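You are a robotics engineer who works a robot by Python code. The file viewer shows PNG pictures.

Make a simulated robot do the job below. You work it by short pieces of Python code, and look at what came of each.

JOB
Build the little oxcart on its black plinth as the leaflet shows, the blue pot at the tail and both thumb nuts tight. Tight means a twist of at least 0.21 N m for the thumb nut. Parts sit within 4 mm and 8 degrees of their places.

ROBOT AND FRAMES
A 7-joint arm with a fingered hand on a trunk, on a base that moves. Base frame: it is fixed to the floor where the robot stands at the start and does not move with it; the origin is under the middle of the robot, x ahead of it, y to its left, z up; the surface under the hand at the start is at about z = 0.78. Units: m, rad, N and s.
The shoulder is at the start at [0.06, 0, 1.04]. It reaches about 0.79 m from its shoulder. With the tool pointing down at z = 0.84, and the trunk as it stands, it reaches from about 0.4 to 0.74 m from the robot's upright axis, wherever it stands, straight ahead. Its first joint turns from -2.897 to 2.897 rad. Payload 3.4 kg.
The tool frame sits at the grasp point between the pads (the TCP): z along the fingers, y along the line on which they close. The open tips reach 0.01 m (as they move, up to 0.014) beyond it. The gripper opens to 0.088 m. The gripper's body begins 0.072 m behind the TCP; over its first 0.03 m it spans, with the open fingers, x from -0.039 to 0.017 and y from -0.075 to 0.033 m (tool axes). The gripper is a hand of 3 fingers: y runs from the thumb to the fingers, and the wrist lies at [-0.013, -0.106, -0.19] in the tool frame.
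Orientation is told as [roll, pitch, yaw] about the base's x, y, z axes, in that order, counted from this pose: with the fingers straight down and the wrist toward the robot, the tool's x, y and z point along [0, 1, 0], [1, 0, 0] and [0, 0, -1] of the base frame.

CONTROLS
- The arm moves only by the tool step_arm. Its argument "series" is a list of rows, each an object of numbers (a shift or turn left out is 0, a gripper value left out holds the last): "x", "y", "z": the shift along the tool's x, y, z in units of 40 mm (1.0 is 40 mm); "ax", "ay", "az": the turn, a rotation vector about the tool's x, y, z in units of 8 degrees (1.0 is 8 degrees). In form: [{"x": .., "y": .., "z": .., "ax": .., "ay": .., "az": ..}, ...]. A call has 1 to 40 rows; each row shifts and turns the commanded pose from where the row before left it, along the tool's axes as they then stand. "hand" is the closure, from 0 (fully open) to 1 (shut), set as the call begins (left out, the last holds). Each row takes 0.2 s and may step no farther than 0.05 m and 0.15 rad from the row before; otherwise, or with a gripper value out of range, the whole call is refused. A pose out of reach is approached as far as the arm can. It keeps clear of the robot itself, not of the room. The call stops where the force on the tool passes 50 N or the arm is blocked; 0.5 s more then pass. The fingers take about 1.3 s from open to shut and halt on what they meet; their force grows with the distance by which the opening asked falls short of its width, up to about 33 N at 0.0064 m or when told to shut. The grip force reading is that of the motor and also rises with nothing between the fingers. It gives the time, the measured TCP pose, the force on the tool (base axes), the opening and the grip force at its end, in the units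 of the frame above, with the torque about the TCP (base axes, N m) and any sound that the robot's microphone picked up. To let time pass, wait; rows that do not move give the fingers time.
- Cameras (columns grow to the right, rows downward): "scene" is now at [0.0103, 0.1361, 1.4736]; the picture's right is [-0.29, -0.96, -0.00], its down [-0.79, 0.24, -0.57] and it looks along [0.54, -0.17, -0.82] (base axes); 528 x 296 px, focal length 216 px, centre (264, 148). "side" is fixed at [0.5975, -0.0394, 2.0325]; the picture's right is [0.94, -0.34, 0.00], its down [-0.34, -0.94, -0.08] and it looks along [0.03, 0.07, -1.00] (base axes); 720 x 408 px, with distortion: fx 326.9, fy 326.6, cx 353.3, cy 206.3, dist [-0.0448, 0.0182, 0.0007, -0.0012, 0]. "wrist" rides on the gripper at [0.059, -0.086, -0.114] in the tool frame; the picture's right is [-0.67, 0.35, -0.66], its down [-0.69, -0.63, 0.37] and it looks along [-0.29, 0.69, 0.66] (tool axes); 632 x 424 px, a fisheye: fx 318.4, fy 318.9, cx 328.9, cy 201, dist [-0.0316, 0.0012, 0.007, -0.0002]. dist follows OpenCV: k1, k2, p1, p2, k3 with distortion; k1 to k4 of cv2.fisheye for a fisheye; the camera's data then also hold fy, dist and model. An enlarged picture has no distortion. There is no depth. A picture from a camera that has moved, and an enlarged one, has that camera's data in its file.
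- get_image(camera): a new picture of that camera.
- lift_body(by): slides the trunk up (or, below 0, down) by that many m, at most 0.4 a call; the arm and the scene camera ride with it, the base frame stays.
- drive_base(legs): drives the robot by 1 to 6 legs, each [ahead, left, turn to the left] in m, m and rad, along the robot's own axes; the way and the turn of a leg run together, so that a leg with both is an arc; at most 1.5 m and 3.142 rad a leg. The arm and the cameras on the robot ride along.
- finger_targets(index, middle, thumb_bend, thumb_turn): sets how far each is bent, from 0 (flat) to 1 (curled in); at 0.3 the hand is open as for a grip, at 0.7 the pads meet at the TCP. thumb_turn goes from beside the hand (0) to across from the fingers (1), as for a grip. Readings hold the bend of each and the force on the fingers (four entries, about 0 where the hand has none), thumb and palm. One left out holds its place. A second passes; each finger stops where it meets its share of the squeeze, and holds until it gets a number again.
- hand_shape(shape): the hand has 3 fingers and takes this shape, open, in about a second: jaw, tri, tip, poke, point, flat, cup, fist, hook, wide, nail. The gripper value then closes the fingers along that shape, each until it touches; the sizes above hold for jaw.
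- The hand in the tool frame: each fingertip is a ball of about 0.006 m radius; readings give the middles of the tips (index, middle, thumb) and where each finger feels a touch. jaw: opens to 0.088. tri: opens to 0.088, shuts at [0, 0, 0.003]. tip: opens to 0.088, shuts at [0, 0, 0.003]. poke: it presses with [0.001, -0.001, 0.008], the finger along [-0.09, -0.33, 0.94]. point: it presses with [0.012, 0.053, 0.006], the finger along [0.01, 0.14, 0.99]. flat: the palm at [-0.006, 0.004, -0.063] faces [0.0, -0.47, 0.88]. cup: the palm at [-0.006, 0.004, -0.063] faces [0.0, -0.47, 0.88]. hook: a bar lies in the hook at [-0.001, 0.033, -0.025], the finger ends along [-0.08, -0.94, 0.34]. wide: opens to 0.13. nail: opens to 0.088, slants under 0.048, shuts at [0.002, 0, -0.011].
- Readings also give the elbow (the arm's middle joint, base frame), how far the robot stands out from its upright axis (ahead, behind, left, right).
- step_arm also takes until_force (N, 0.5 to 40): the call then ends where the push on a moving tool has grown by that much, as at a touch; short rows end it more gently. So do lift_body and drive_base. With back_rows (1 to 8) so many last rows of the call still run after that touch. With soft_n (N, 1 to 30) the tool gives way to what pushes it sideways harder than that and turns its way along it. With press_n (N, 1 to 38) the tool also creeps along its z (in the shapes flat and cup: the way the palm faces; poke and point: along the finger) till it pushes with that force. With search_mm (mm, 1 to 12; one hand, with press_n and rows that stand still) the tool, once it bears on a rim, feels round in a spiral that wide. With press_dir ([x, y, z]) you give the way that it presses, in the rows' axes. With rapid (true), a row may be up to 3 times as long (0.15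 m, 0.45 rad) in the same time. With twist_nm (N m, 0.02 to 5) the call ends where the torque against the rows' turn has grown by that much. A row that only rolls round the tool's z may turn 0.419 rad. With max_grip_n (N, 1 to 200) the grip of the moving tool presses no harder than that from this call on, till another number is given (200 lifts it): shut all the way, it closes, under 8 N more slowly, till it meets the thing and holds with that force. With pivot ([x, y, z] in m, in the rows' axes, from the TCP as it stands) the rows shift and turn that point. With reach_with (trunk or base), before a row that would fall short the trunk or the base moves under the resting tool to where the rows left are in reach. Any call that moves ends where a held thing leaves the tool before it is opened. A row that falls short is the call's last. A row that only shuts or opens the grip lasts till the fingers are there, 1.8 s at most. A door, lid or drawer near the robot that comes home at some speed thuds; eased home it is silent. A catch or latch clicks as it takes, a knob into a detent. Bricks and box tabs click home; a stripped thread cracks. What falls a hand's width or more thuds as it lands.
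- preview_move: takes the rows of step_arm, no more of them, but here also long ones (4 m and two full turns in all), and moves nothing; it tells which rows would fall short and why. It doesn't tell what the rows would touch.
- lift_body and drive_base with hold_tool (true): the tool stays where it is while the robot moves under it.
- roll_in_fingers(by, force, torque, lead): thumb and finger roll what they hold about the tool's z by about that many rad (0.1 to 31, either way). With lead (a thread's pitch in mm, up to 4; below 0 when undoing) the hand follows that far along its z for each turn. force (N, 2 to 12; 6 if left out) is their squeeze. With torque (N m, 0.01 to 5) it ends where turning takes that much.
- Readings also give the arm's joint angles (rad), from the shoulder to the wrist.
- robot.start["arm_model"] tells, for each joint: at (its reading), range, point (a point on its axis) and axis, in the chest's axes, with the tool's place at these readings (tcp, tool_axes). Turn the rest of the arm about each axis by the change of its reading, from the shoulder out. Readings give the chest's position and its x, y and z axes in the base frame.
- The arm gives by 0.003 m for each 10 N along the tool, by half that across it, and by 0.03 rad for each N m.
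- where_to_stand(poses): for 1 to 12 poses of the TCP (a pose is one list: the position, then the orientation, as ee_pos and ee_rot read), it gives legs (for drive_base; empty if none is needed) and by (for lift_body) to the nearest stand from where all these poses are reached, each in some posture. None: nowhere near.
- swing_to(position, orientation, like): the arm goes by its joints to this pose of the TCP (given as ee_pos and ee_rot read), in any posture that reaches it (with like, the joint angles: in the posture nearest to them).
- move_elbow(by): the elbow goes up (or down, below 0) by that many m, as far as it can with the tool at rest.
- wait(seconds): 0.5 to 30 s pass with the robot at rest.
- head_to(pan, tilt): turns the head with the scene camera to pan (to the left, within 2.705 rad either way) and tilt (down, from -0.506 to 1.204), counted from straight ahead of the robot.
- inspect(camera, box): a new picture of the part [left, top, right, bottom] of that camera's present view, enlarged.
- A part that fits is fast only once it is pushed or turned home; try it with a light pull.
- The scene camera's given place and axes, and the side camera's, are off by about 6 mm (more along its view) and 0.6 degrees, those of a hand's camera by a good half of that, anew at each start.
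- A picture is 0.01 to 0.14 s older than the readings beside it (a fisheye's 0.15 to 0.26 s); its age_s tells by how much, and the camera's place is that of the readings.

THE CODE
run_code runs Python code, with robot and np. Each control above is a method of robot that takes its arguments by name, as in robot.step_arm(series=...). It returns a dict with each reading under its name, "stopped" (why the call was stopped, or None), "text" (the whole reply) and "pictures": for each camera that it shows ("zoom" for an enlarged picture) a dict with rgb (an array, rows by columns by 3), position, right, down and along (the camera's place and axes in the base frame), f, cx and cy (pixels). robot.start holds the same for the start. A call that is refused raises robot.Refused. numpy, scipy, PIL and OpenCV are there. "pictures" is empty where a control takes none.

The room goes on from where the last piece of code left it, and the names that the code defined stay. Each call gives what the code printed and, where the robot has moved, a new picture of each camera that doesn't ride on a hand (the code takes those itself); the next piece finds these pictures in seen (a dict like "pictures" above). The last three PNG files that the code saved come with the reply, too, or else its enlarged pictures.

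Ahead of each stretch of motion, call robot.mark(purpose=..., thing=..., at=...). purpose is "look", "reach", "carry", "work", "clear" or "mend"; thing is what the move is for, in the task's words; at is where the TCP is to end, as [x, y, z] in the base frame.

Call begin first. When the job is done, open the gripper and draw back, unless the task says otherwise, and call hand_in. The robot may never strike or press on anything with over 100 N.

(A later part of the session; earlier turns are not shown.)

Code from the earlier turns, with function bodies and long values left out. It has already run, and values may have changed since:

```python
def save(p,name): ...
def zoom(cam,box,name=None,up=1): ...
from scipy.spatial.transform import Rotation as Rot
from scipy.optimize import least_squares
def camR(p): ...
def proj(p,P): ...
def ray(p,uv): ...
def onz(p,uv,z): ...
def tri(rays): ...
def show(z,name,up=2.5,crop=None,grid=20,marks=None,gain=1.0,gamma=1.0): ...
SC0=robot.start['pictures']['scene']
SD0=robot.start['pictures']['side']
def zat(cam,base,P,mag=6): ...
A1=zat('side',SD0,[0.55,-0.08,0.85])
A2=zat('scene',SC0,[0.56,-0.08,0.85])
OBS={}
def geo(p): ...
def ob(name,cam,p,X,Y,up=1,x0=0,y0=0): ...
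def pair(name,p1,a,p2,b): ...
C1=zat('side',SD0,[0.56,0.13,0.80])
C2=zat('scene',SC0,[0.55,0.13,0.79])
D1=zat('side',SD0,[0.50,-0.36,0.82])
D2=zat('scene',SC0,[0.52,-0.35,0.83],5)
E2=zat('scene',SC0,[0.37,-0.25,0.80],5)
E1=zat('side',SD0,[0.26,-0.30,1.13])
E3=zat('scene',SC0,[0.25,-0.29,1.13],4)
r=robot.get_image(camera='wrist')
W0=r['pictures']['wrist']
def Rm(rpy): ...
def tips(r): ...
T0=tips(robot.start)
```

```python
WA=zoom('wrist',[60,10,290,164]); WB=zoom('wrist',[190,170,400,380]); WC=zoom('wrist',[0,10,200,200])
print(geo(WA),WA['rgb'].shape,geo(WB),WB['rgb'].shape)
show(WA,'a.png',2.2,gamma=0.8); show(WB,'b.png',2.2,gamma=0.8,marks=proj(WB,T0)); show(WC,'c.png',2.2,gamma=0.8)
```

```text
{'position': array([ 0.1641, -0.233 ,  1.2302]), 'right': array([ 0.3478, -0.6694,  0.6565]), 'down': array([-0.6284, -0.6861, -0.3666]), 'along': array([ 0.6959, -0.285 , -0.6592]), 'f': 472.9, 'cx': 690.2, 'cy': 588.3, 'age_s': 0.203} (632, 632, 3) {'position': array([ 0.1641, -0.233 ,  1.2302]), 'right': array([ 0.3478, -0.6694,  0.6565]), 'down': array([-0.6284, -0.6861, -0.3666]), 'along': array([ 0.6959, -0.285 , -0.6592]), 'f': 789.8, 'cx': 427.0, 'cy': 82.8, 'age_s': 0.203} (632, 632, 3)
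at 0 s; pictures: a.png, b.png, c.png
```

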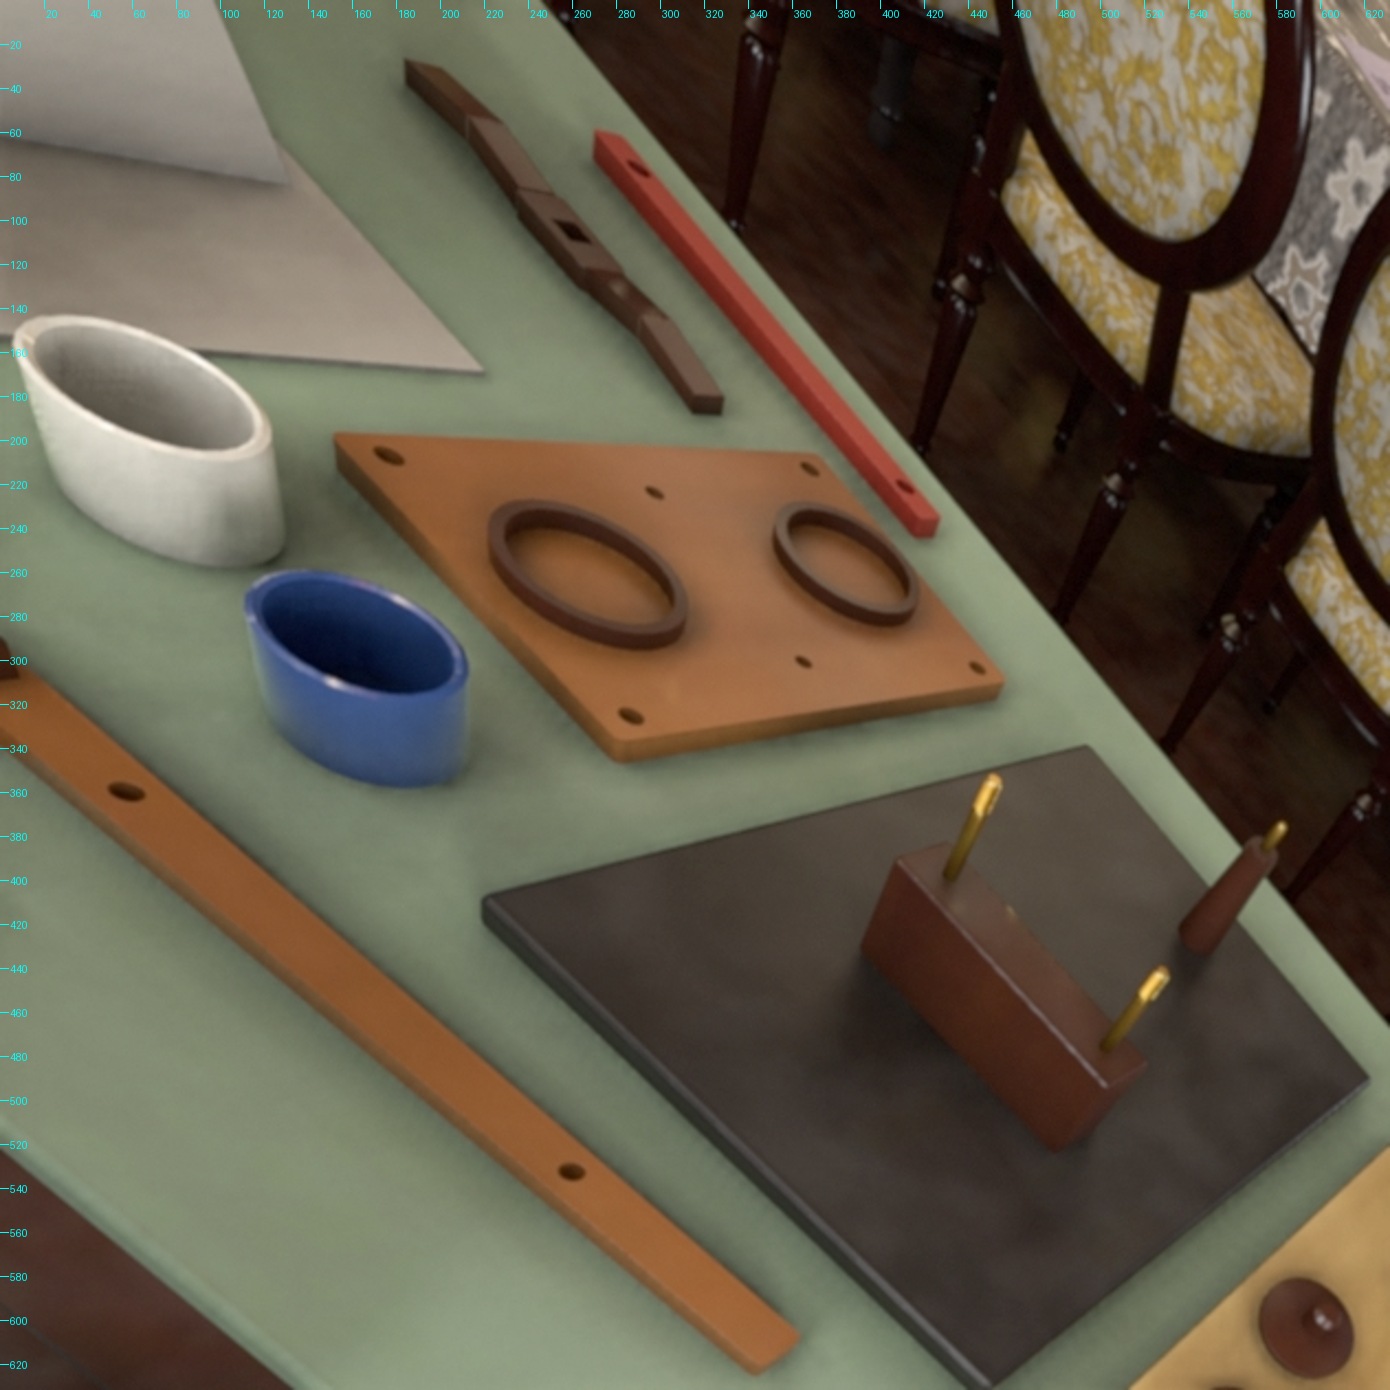

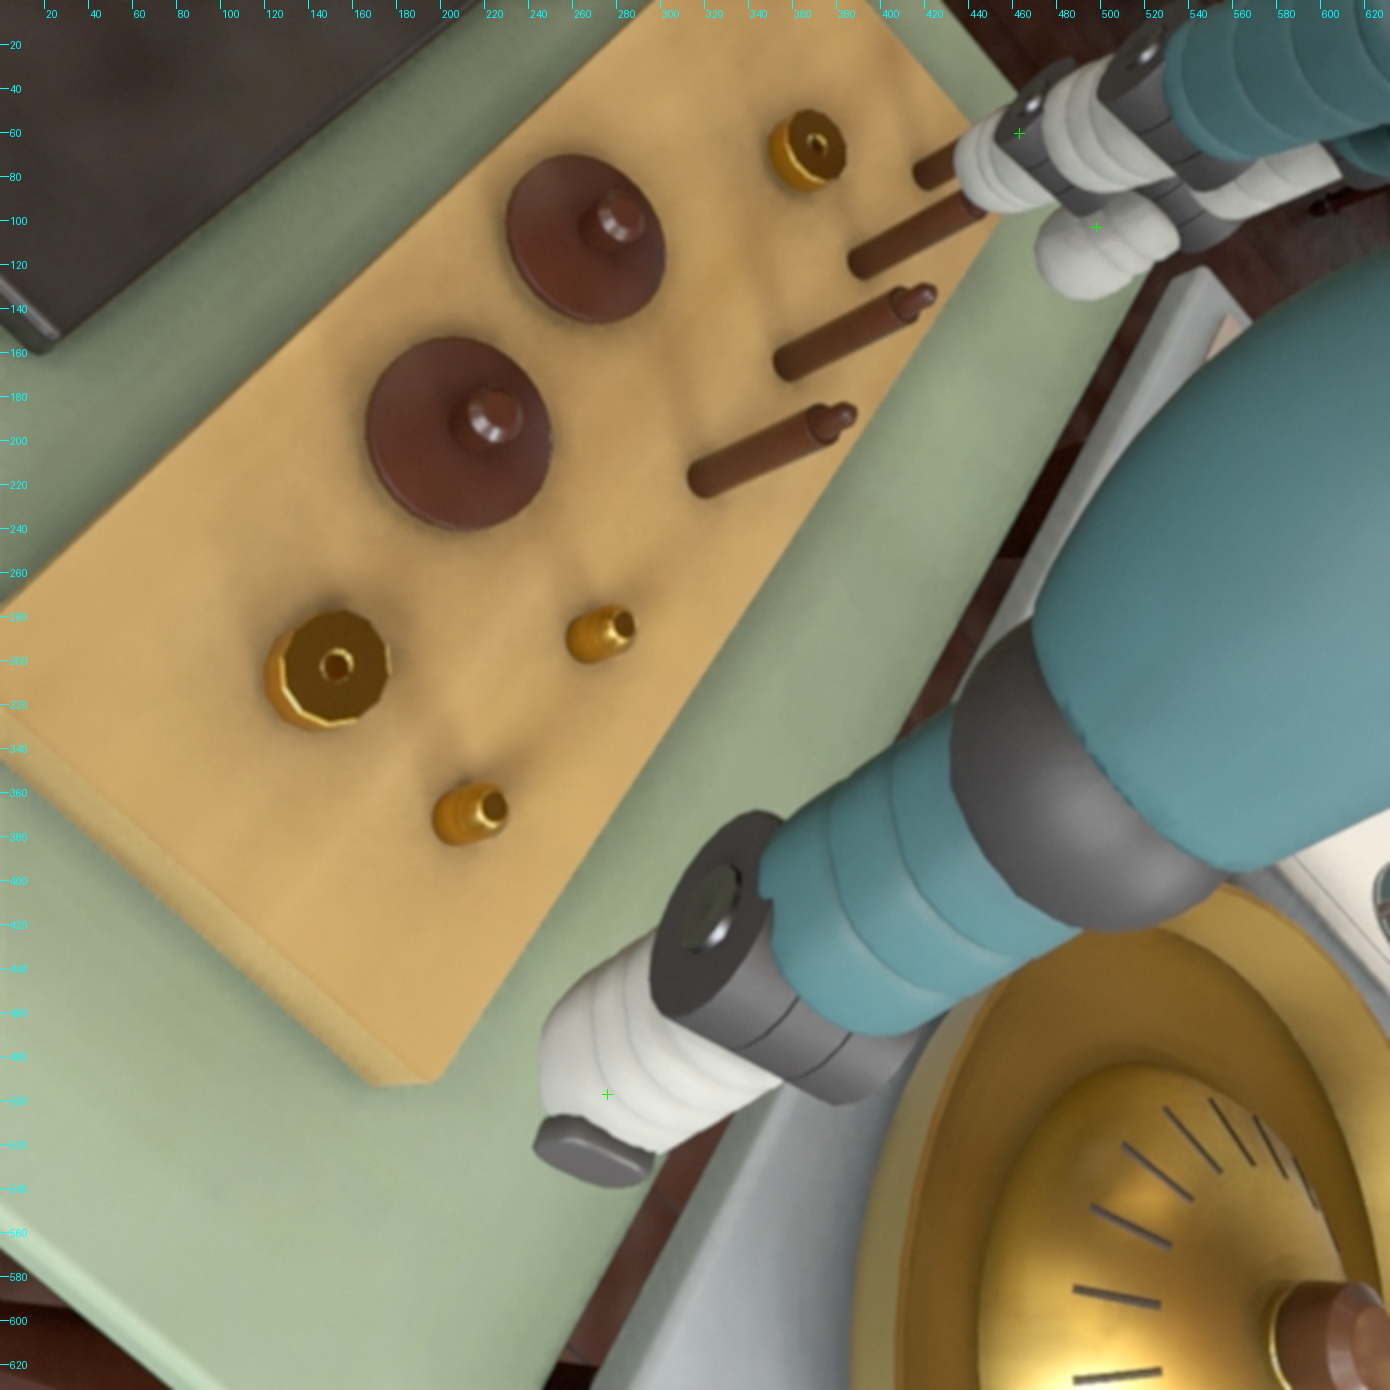

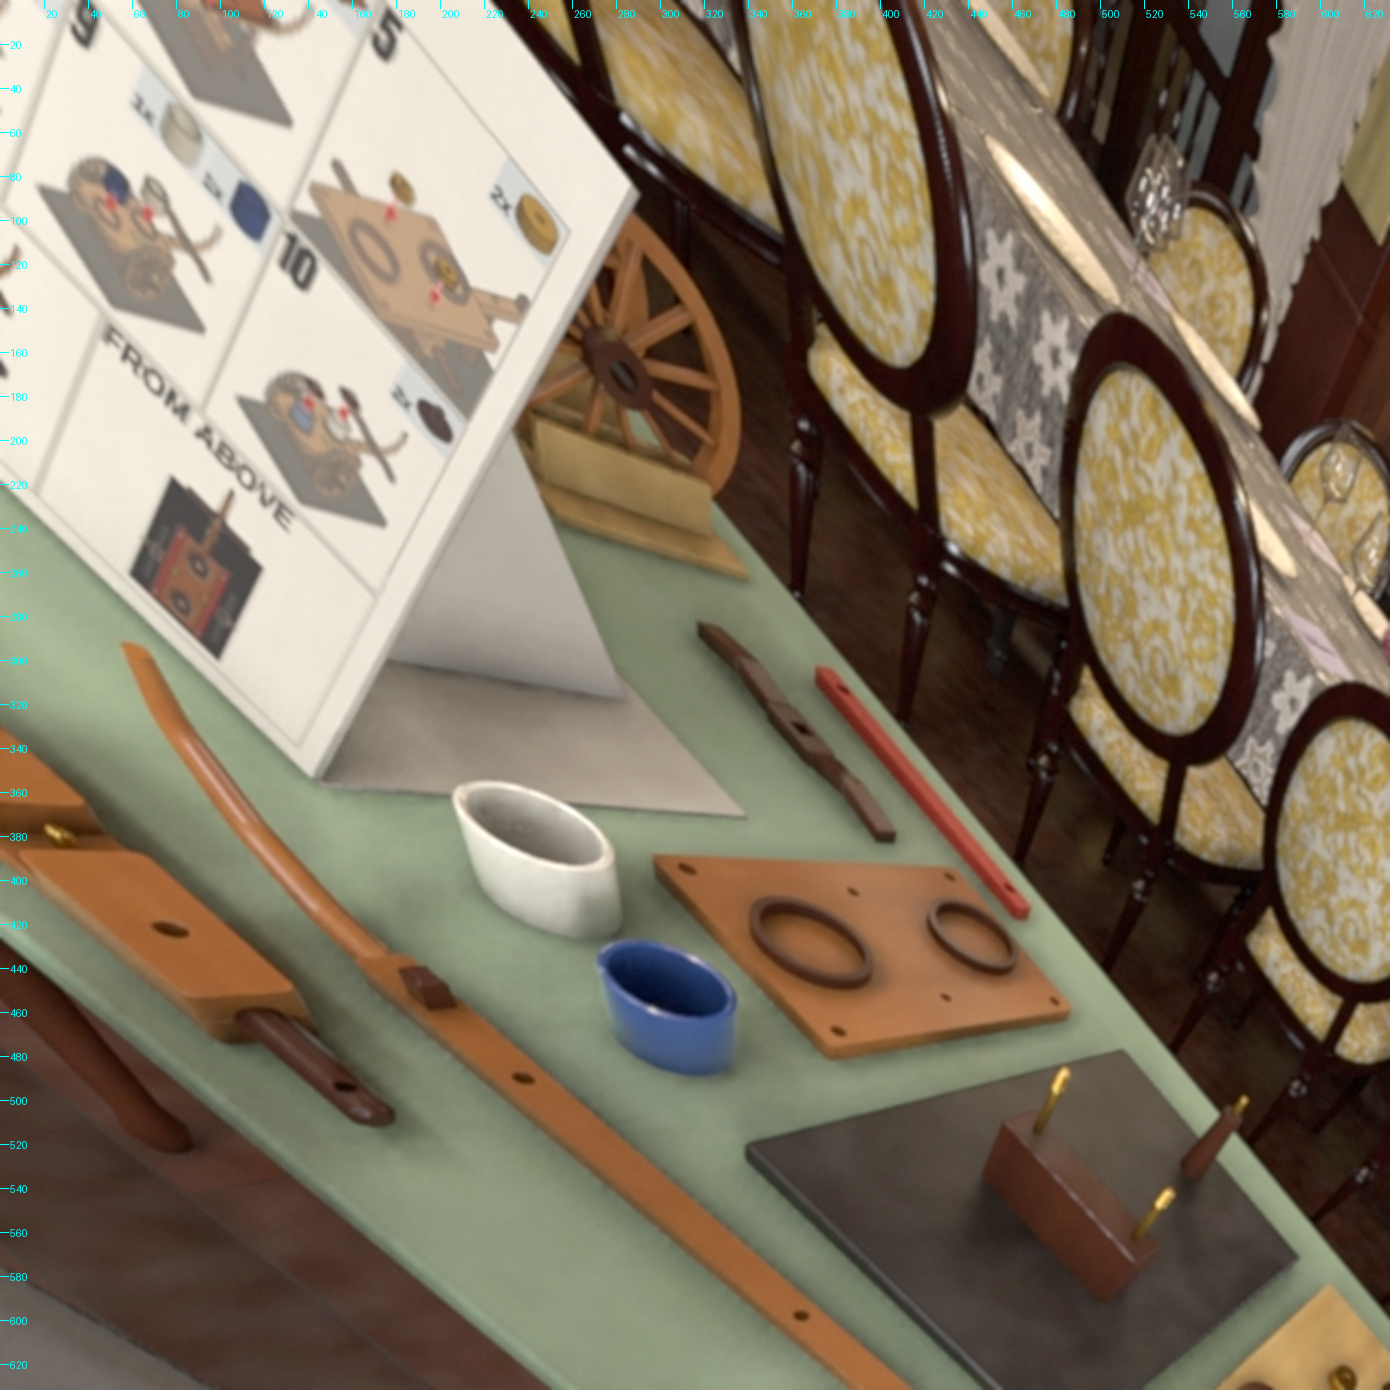

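```python
def obw(name,p,X,Y,up=2.2): ob(name,'wrist',p,X,Y,up)
for n,xy in dict(bed_NL=(389,456),bed_NR=(631,716),bed_FL=(810,469),bed_FR=(978,667),bed_hL=(655,493),bed_hR=(803,662),pole_hF=(126,792),pole_hR=(572,1172),studL_top=(994,778),studR_top=(1162,971),post_top=(1282,825),pl_FL=(1088,745),pl_FR=(1370,1078),leafbase_FR=(485,372),blk_NR=(1105,1087),rail2_hR=(905,486),rail2_hL=(638,167),yoke_h=(571,230)).items(): obw(n,WA,*xy)
for n,xy in dict(nutN=(337,665),nutF=(818,145),pinN=(494,806),pinF=(625,624),lidN=(499,408),lidF=(625,210),stk1=(849,412),stk2=(929,293)).items(): obw(n,WB,*xy)
for n,xy in dict(ax_hR=(170,929),ax_lR=(345,1086),wheel1_hub=(623,375),leaf_NR=(316,778)).items(): obw(n,WC,*xy)
ob('rail2_hR','side',C1,1236,168,2)
F1=zat('side',SD0,[0.72,0.36,0.80],5)
show(F1,'a.png',2,gamma=0.7)
F2=zat('side',SD0,[0.72,0.55,0.85],6)
show(F2,'b.png',2,gamma=0.7)
F3=zat('side',SD0,[0.45,0.53,0.85],4)
show(F3,'c.png',2,gamma=0.7)
```

```text
at 0 s; pictures: a.png, b.png, c.png
```

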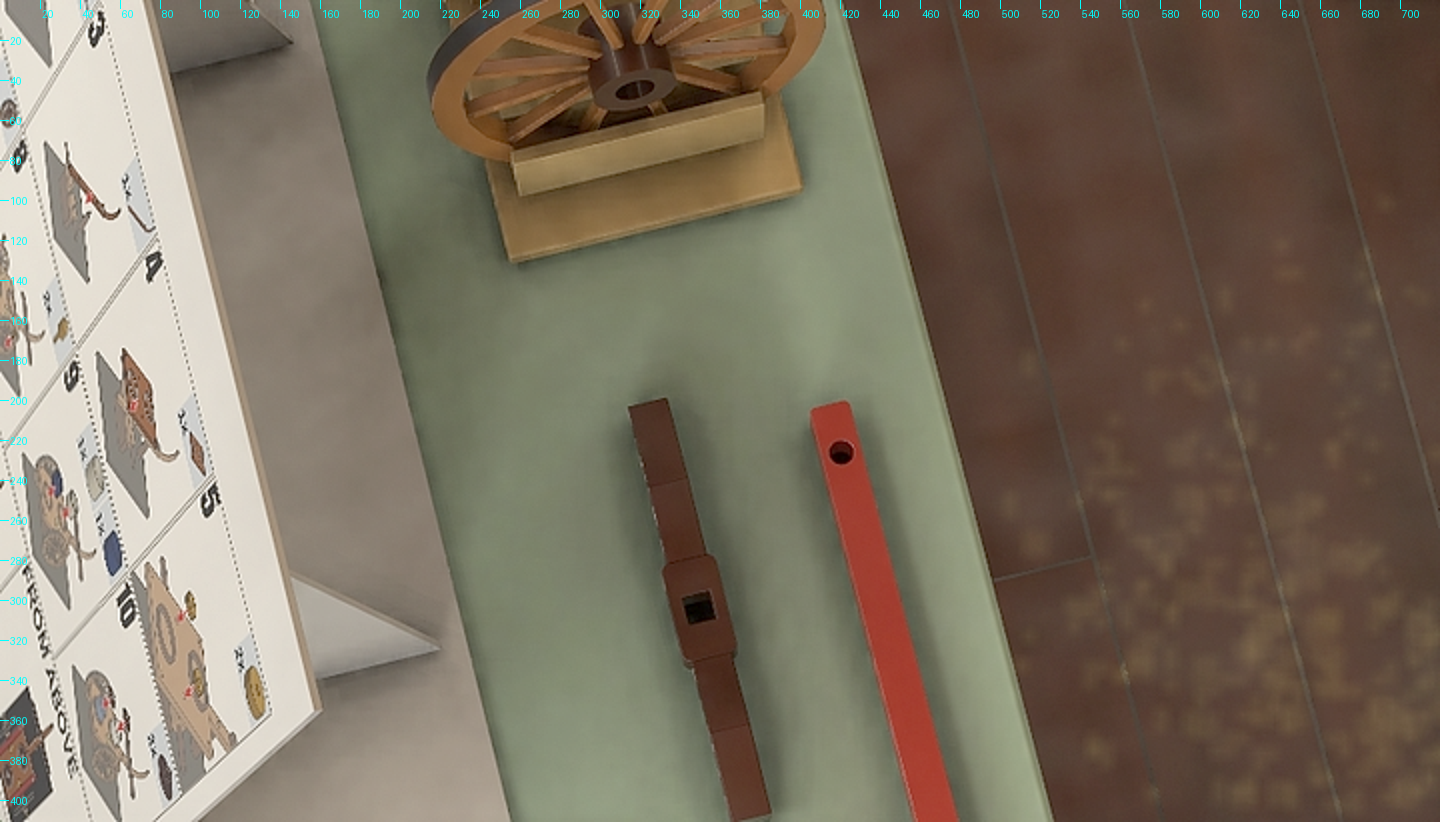

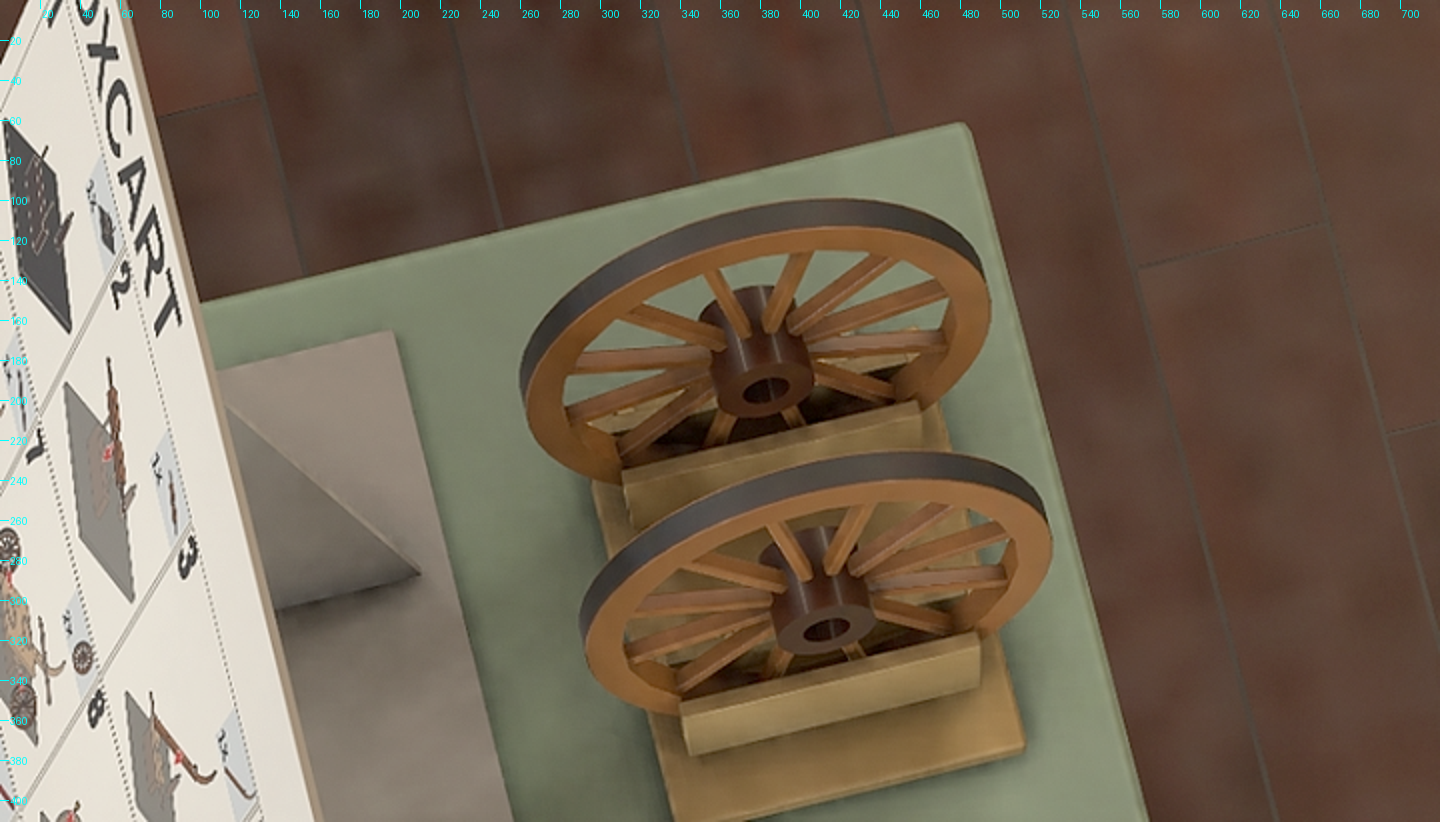

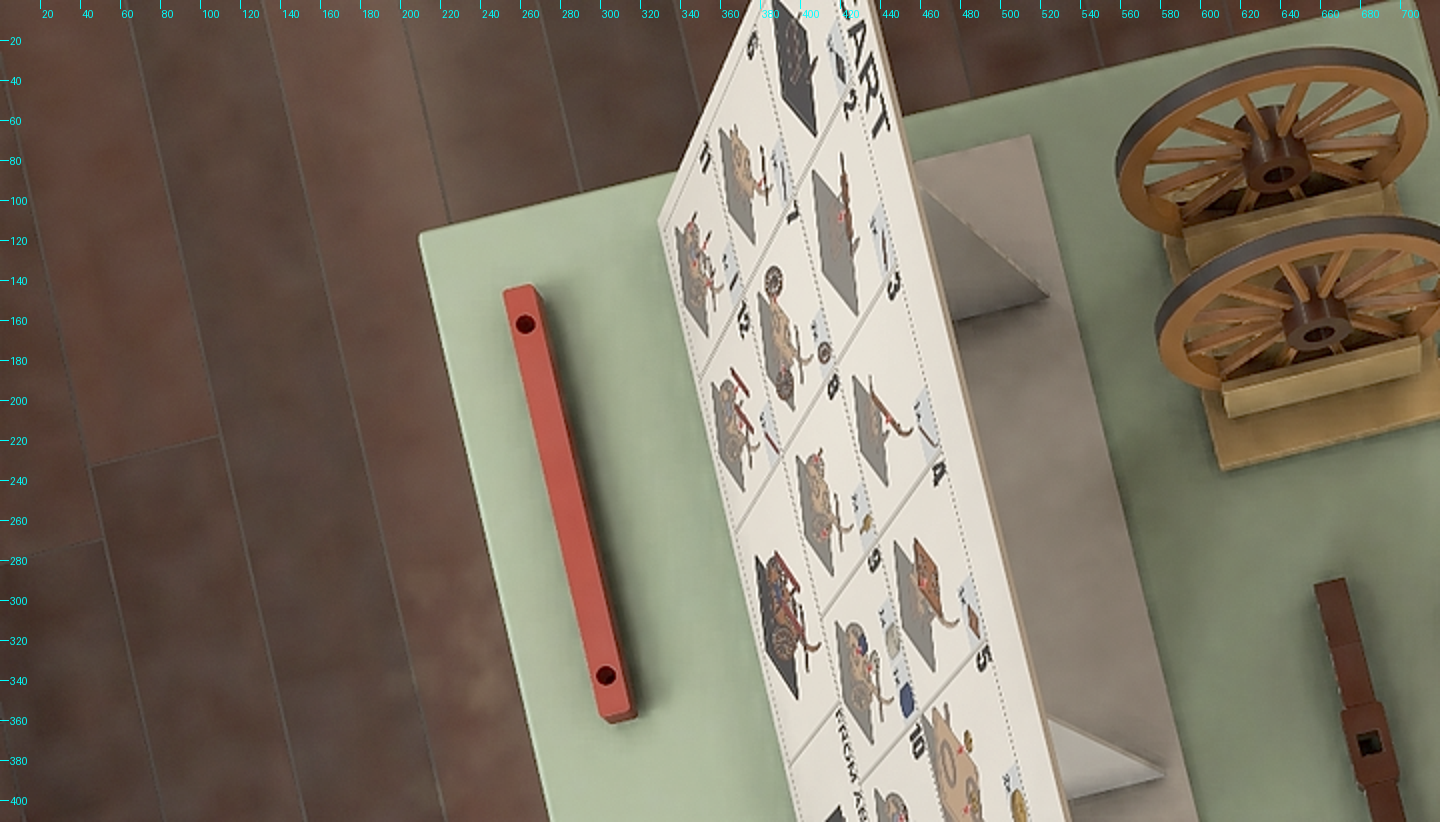

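```python
ob('rail2_hL','side',F1,841.5,452,2); ob('yoke_h','side',F1,699.5,607.5,2); ob('wheel1_hub','side',F2,826,629,2)
ob('rail1_hL','side',F3,525.5,324,2); ob('rail1_hR','side',F3,606,675.5,2); ob('leaf_TR','side',F1,316,708,2); obw('leaf_TR',WC,630,184)
ob('leaf_NL','side',F3,657,219,2); ob('table_NL','side',F3,418,236,2)
G2=zoom('scene',[52,195,172,262]); show(G2,'a.png',2.5,gamma=0.7)
G3=zat('scene',SC0,[0.72,0.16,0.80],6); show(G3,'b.png',2.5,gamma=0.7)
G4=zat('scene',SC0,[0.40,0.14,0.80],6); show(G4,'c.png',2.5,gamma=0.7)
```

```text
at 0 s; pictures: a.png, b.png, c.png
```

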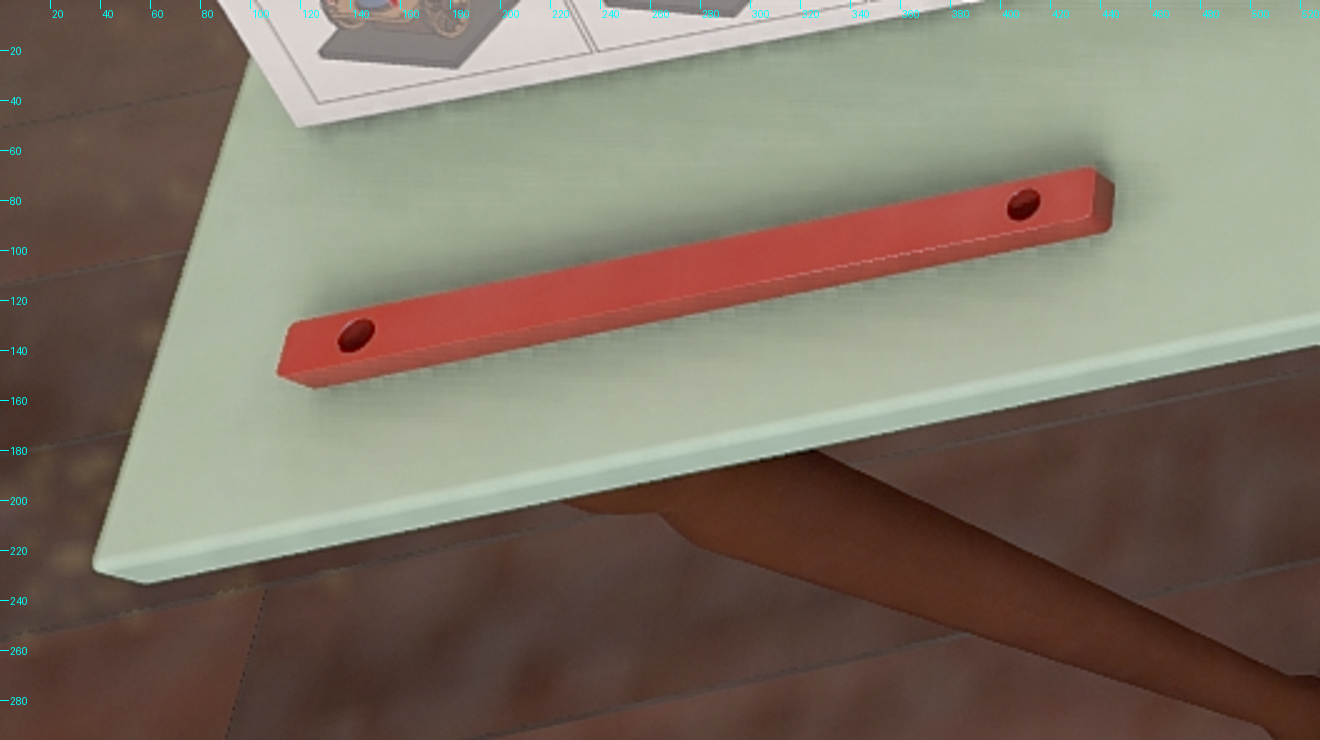

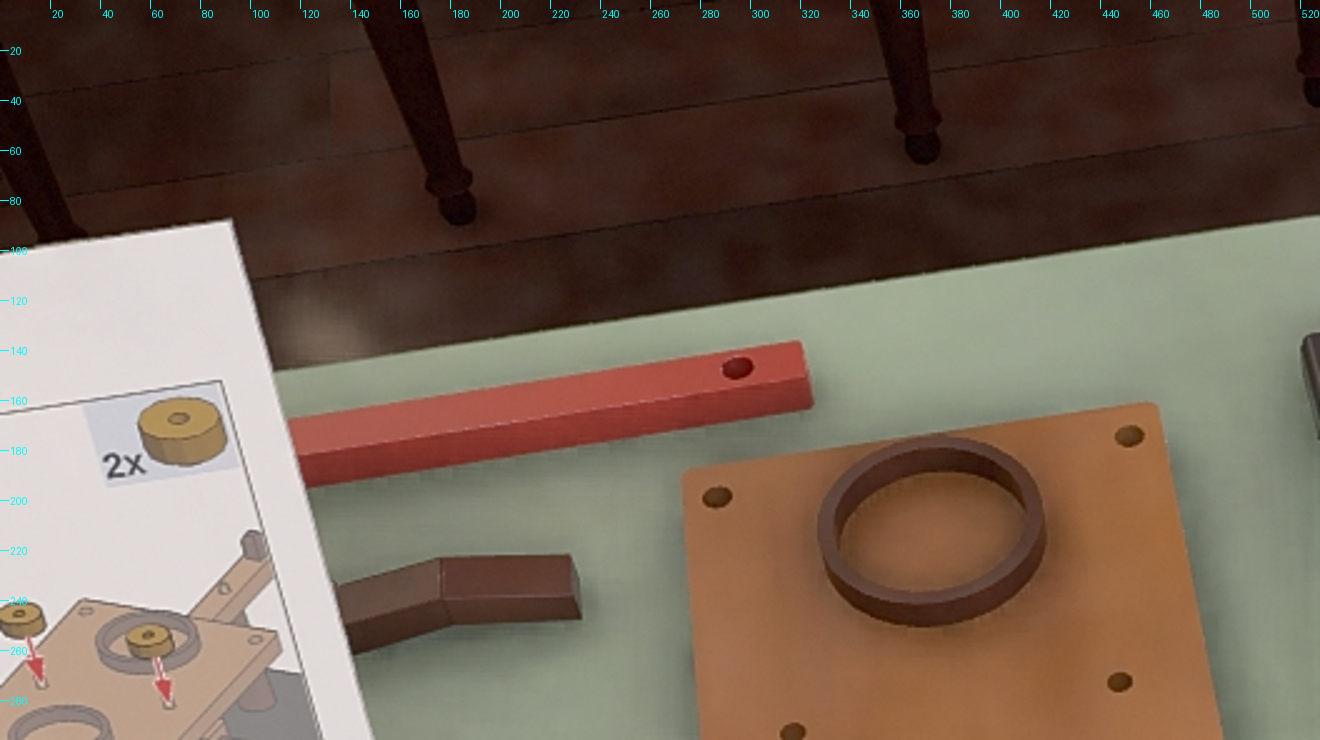

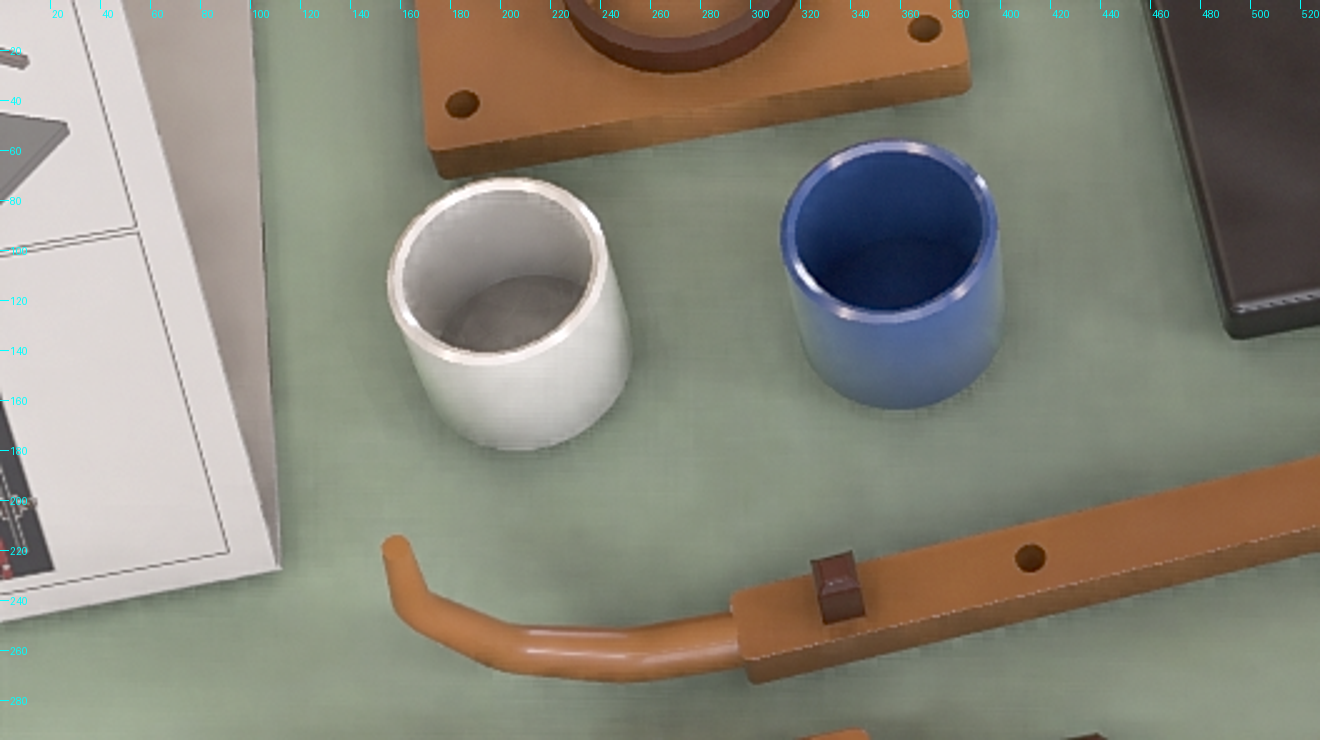

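```python
ob('rail1_hL','scene',G2,356.5,335.5,2.5); ob('rail1_hR','scene',G2,1023.5,204,2.5); ob('leaf_NL','scene',G2,299,127,2.5)
ob('rail2_hR','scene',G3,737.5,368,2.5); ob('leaf_TR','scene',G3,232,219,2.5)
pair('white',C1,(285,377),G4,(498,270.5)); pair('blue',C1,(325.5,671),G4,(889,231))
pair('ringN',C1,(643.5,467),C2,(756,420)); pair('ringF',C1,(1025,377),G3,(932,520))
del OBS['table_NL']
# hand-fixed observations: (name, cam, geo, uv, TCP pos, R), tool-frame points
HOBS=[]; HP={}
def hob(name,cam,p,X,Y,up,r,sig=None):
    HOBS.append((name,cam,geo(p),(X/up,Y/up),np.array(r['ee_pos']),Rm(r['ee_rot']),sig))
r0=robot.start
for n in ['screw1','screw2','screwW']:
    for c,p,uv in OBS[n]: HOBS.append((n,c,p,uv,np.array(r0['ee_pos']),Rm(r0['ee_rot']),None))
    P,_=tri([ray(p,uv) for c,p,uv in OBS[n]]); HP[n]=(P-r0['ee_pos'])@Rm(r0['ee_rot']); del OBS[n]
KOBS=[] # known world points: (cam,geo,uv,P,sigma m)
def kob(cam,p,X,Y,up,P,sig): KOBS.append((cam,geo(p),(X/up,Y/up),np.array(P),sig))
kob('wrist',WB,1003,163,2.2,T0[0],0.002); kob('wrist',WB,1087,249,2.2,T0[1],0.002); kob('wrist',WB,617,1068,2.2,T0[2],0.002)
kob('side',E1,886,262,2,T0[0],0.0015); kob('side',E1,489,431,2,T0[2],0.002)
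kob('scene',E3,496,273,2.5,T0[0],0.0015); kob('scene',E3,805,560,2.5,T0[2],0.0015); kob('scene',E3,542,265,2.5,T0[1],0.002)
SAMEZ=[['bed_NL','bed_NR','bed_FL','bed_FR','bed_hL','bed_hR'],['studL_top','studR_top'],['rail1_hL','rail1_hR','rail2_hL','rail2_hR'],['nutN','nutF'],['stk1','stk2','stk3','stk4'],['pinN','pinF'],['pole_hF','pole_hR'],['ax_hL','ax_hR'],['white','blue'],['lidN','lidF'],['ringN','ringF']]
LOOSE={'leaf_TR':3,'leaf_NL':3,'leaf_NR':2,'pl_FL':2,'pl_FR':2,'pl_NR':3,'blk_NL':2,'blk_NR':2,'blk_FR':2,'pole_tip':3,'wheel1_hub':2,'studL_top':2,'studR_top':2,'post_top':2,'ax_pin':2,'stk1':2,'stk2':2,'stk3':2,'stk4':2,'ax_lL':2,'ax_lR':2}
CAL={c:np.zeros(6) for c in ['side','scene','wrist']}
def fix(cam,p,cal=None):
    c=(cal or CAL)[cam]; R=camR(p); q=dict(p)
    R2=R@Rot.from_rotvec(c[:3]).as_matrix()
    q['position']=np.array(p['position'])+R@c[3:]; q['right'],q['down'],q['along']=R2.T
    return q
PTS={}
def BA(verbose=True):
    names=[n for n in OBS if len(OBS[n])>=2]; hn=list(HP)
    P0=np.array([PTS[n] if n in PTS else tri([ray(fix(c,p),uv) for c,p,uv in OBS[n]])[0] for n in names])
    cams=['side','scene','wrist']; ix={n:i for i,n in enumerate(names)}
    def pre(c,p,uv):
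        o,d=ray(p,uv); R=camR(p); dl=R.T@d
        a=np.cross(dl,[0,1,0.]); a/=np.linalg.norm(a); b=np.cross(dl,a)
        return cams.index(c),o,R,np.array([a,b])
    L=[pre(c,p,uv) for n in names for c,p,uv in OBS[n]]
    idx=np.array([ix[n] for n in names for _ in OBS[n]])
    sig=[0.0003*LOOSE.get(n,1)*(1.5 if c=='wrist' else 1) for n in names for c,p,uv in OBS[n]]
    LH=[pre(c,p,uv) for n,c,p,uv,t,R,s in HOBS]; sig+=[s or 0.0005 for *_,s in HOBS]
    LK=[pre(c,p,uv) for c,p,uv,P,s in KOBS]; sig+=[k[-1] for k in KOBS]
    A=L+LH+LK; ci=np.array([a[0] for a in A]); O=np.array([a[1] for a in A]); RR=np.array([a[2] for a in A]); AB=np.array([a[3] for a in A]); sig=np.array(sig)
    prior=np.array([[.007,.007,.007,.005,.005,.012]]*2+[[.004,.004,.004,.003,.003,.006]])
    def unpack(x): return x[:18].reshape(3,6),x[18:18+3*len(names)].reshape(-1,3),x[18+3*len(names):].reshape(-1,3)
    def geo_res(x):
        C,P,H=unpack(x)
        W=np.vstack([P[idx]]+[t+R@H[hn.index(n)] for n,c,p,uv,t,R,s in HOBS]+[k[3] for k in KOBS])
        q=np.einsum('ni,nij->nj',W-O,RR)-C[ci,3:]
        q=np.einsum('ni,nij->nj',q,Rot.from_rotvec(C[:,:3]).as_matrix()[ci])
        return np.einsum('nki,ni->nk',AB,q)
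    def res(x):
        C,P,H=unpack(x)
        e=[(geo_res(x)/sig[:,None]).ravel(),(C/prior).ravel()]
        for g in SAMEZ:
            z=np.array([P[ix[n],2] for n in g if n in ix]); e.append((z-z.mean())/0.0003)
        for n,Pk,s in FIXP: 
            m=~np.isnan(Pk); e.append(((P[ix[n]]-np.nan_to_num(Pk))/s)[m])
        return np.concatenate(e)
    x0=np.r_[np.concatenate([CAL[c] for c in cams]),P0.ravel(),np.array([HP[n] for n in hn]).ravel()]
    s=least_squares(res,x0,loss='soft_l1',f_scale=2.0,x_scale=0.001)
    C,P,H=unpack(s.x)
    for c,v in zip(cams,C): CAL[c]=v
    for n,v in zip(names,P): PTS[n]=v
    for n,v in zip(hn,H): HP[n]=v
    g=np.linalg.norm(geo_res(s.x),axis=1)*1000
    cov=np.linalg.inv(s.jac.T@s.jac); sd=np.sqrt(np.diag(cov))
    print('cal',{c:np.round(CAL[c]*1000,1) for c in cams}); print('sd',np.round(sd[:18]*1000,1))
    if verbose:
        for n in names:
            if verbose is True or n in verbose: print(n,PTS[n],np.round(g[:len(L)][idx==ix[n]],1),np.round(sd[18+3*ix[n]:21+3*ix[n]]*1000,1))
    print('hand',np.round(g[len(L):len(L)+len(LH)],1),'known',np.round(g[len(L)+len(LH):],1))
FIXP=[]
BA()
```

```text
cal {'side': array([-3.7, -3.5, -6.6, -2.9,  1.1,  9.2]), 'scene': array([ 2.5, -6.4, 10.2, -2.4, -0.4, -5.7]), 'wrist': array([ 1.8,  0.9,  1.8,  0.3, -1.7, -8.4])}
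sd [2.1 1.9 3.1 2.6 3.1 6.2 1.3 2.4 2.7 2.5 1.4 3.6 2.4 1.9 2.5 0.8 1.  1.6]
studL_top [ 0.4866 -0.0758  0.9201] [0.2 0.4 0.6] [2.1 1.8 2.1]
studR_top [ 0.478  -0.1646  0.9201] [0.2 0.2 0.2] [1.9 1.4 2.1]
post_top [ 0.6403 -0.1354  0.8959] [0.  0.4 0.8] [3.  1.8 2.3]
post_sh [ 0.6397 -0.1355  0.8767] [0. 0.] [3.  1.8 2.3]
pl_FL [ 0.6901 -0.0174  0.7967] [0.5 0.6 0.5] [3.5 2.5 3. ]
pl_FR [ 0.6664 -0.2606  0.7978] [0.4 0.8 1.1] [3.2 1.7 2.9]
blk_NL [ 0.4746 -0.0606  0.8614] [0.7 0.7] [2.  2.  2.6]
blk_NR [ 0.4638 -0.1778  0.8616] [0.2 0.3 0.9] [1.9 1.4 2.5]
blk_FR [ 0.4898 -0.1806  0.8615] [0. 0.] [2.  1.5 2.6]
ax_hL [0.2978 0.243  0.8093] [0.2 0.2] [1.9 3.7 2.8]
ax_hR [0.2888 0.1543 0.8094] [0.1 0.  0.2] [1.7 3.1 2.8]
ax_pin [0.2936 0.1987 0.8064] [0.1 0.1] [1.9 3.5 3.1]
ax_lL [0.3048 0.3122 0.8019] [0.3 0.3] [2.2 4.2 3.1]
ax_lR [0.2817 0.0853 0.8025] [0.1 0.2 0.3] [1.6 2.7 3. ]
pole_hF [0.3341 0.0768 0.7954] [0.  0.  0.2] [1.6 2.7 2.8]
pole_peg [0.3365 0.1213 0.8111] [0. 0.] [1.7 2.9 2.8]
pole_tip [0.3412 0.2084 0.8687] [0.1 0.1] [2.  3.5 3. ]
leaf_NR [0.3893 0.2456 0.7866] [0.2 0.4 1.2] [2.2 3.8 3.1]
bed_NL [0.4996 0.1798 0.7953] [0.  0.1 0.1] [2.5 3.4 2.8]
bed_NR [0.4866 0.0615 0.7953] [0.  0.  0.1] [2.3 2.7 2.8]
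bed_FL [0.6809 0.1595 0.7952] [0.  0.1 0.2] [3.6 3.5 2.9]
bed_FR [0.668  0.0414 0.7954] [0.1 0.1 0.4] [3.3 2.8 2.9]
bed_hL [0.5887 0.1549 0.7952] [0.  0.1 0.2] [3.  3.3 2.9]
bed_hR [0.5789 0.0663 0.7953] [0.1 0.1 0.2] [2.8 2.8 2.8]
leafbase_FR [0.5786 0.2261 0.7837] [0.2 0.2 0.1] [3.  3.8 3. ]
nutF [ 0.566  -0.3612  0.8245] [0.2 0.  0.4] [2.5 1.6 2.6]
lidF [ 0.4756 -0.3179  0.84  ] [0.6 0.6 0.2] [1.9 1.3 2.5]
lidN [ 0.3994 -0.322   0.8402] [0.2 0.2 0.2] [1.5 1.2 2.5]
pinF [ 0.3814 -0.3873  0.8295] [0.  0.1 0.2] [1.4 1.4 2.6]
stk1 [ 0.4456 -0.3928  0.8818] [0.2 0.2 0.5] [1.8 1.5 2.3]
stk2 [ 0.4998 -0.3978  0.8818] [0.3 0.3 0.8] [2.1 1.6 2.3]
stk3 [ 0.5541 -0.4025  0.8818] [0.3 0.3] [2.4 1.7 2.3]
stk4 [ 0.6083 -0.4075  0.8819] [0.6 0.8] [2.8 1.9 2.3]
nutN [ 0.3273 -0.3307  0.8245] [0.2 0.2 0.2] [1.1 1.2 2.6]
pinN [ 0.3221 -0.382   0.8296] [0.1 0.1 0.1] [1.1 1.4 2.6]
pole_hR [ 0.3254 -0.0818  0.7955] [0.1 0.1 0.1] [1.3 1.7 2.8]
pl_NR [ 0.3585 -0.2317  0.7984] [0.1 0.1] [1.5 1.4 3.3]
rail2_hR [0.7306 0.145  0.795 ] [0.1 0.  0. ] [3.8 3.4 2.9]
rail2_hL [0.7482 0.3268 0.795 ] [0.2 0.1] [4.2 4.6 3. ]
yoke_h [0.6761 0.2881 0.7937] [0.3 0.1] [3.7 4.3 3. ]
wheel1_hub [0.714  0.4612 0.8624] [0.2 0.1] [4.2 5.5 3. ]
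rail1_hL [0.3535 0.6268 0.795 ] [0.1 0.1] [3.1 6.5 3. ]
rail1_hR [0.3355 0.4453 0.7951] [0.1 0.1] [2.6 5.1 3. ]
leaf_TR [0.5382 0.2309 1.0442] [0.6 0.6 0.7] [2.8 3.7 1.9]
leaf_NL [0.4306 0.6602 0.7862] [0.5 0.5] [3.4 6.8 3.6]
white [0.4292 0.1783 0.8249] [0.2 0.2] [2.2 3.3 2.7]
blue [0.4116 0.088  0.8249] [0.1 0.1] [1.9 2.7 2.7]
ringN [0.5229 0.1171 0.8043] [0.1 0.1] [2.5 3.  2.8]
ringF [0.6448 0.1035 0.8043] [0.2 0.2] [3.2 3.1 2.8]
hand [0.1 0.1 0.2 0.2 0.3 0.3] known [1.4 0.7 0.7 0.3 1.3 0.5 0.6 0.3]
at 0 s; pictures: none, as the robot has not moved
```

```python
H1=zoom('side',[20,190,320,408]); show(H1,'a.png',2,gamma=0.7)
H2=zoom('scene',[220,130,528,296]); show(H2,'b.png',2.5,gamma=0.7)
U=np.array([np.cos(np.radians(-5.6)),np.sin(np.radians(-5.6)),0]); V=np.array([-U[1],U[0],0])
for nm,uv in dict(tableNL=(225,78),tableFL=(350,48),tableFR=(428,345),tableNR=(292,380)).items():
    P=onz(fix('side',SD0),uv,0.782); print(nm,P,P@U,P@V)
for nm,uv in dict(c1=(520,160),c2=(483,37),c3=(544,253),c4=(560,302),c5=(547,380),cab1=(85,0),cab2=(125,230)).items():
    print(nm,onz(fix('side',SD0),uv,0))
```

```text
tableNL [0.3139 0.6997 0.782 ] 0.2440935867136954 0.7270042328971595
tableFL [0.8222 0.6477 0.782 ] 0.7551124416496977 0.7248528398096469
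tableFR [ 0.7093 -0.5354  0.782 ] 0.7581745268789368 -0.4635907013554325
tableNR [ 0.1902 -0.4857  0.782 ] 0.23668134429601878 -0.4648175418429611
c1 [1.7334 0.0224 0.    ]
c2 [1.8153 0.8641 0.    ]
c3 [ 1.659  -0.5736  0.    ]
c4 [ 1.6429 -0.8883  0.    ]
c5 [ 1.3946 -1.2976  0.    ]
cab1 [-0.5857  2.0131  0.    ]
cab2 [-0.7628  0.4429  0.    ]
at 0 s; pictures: a.png, b.png
```

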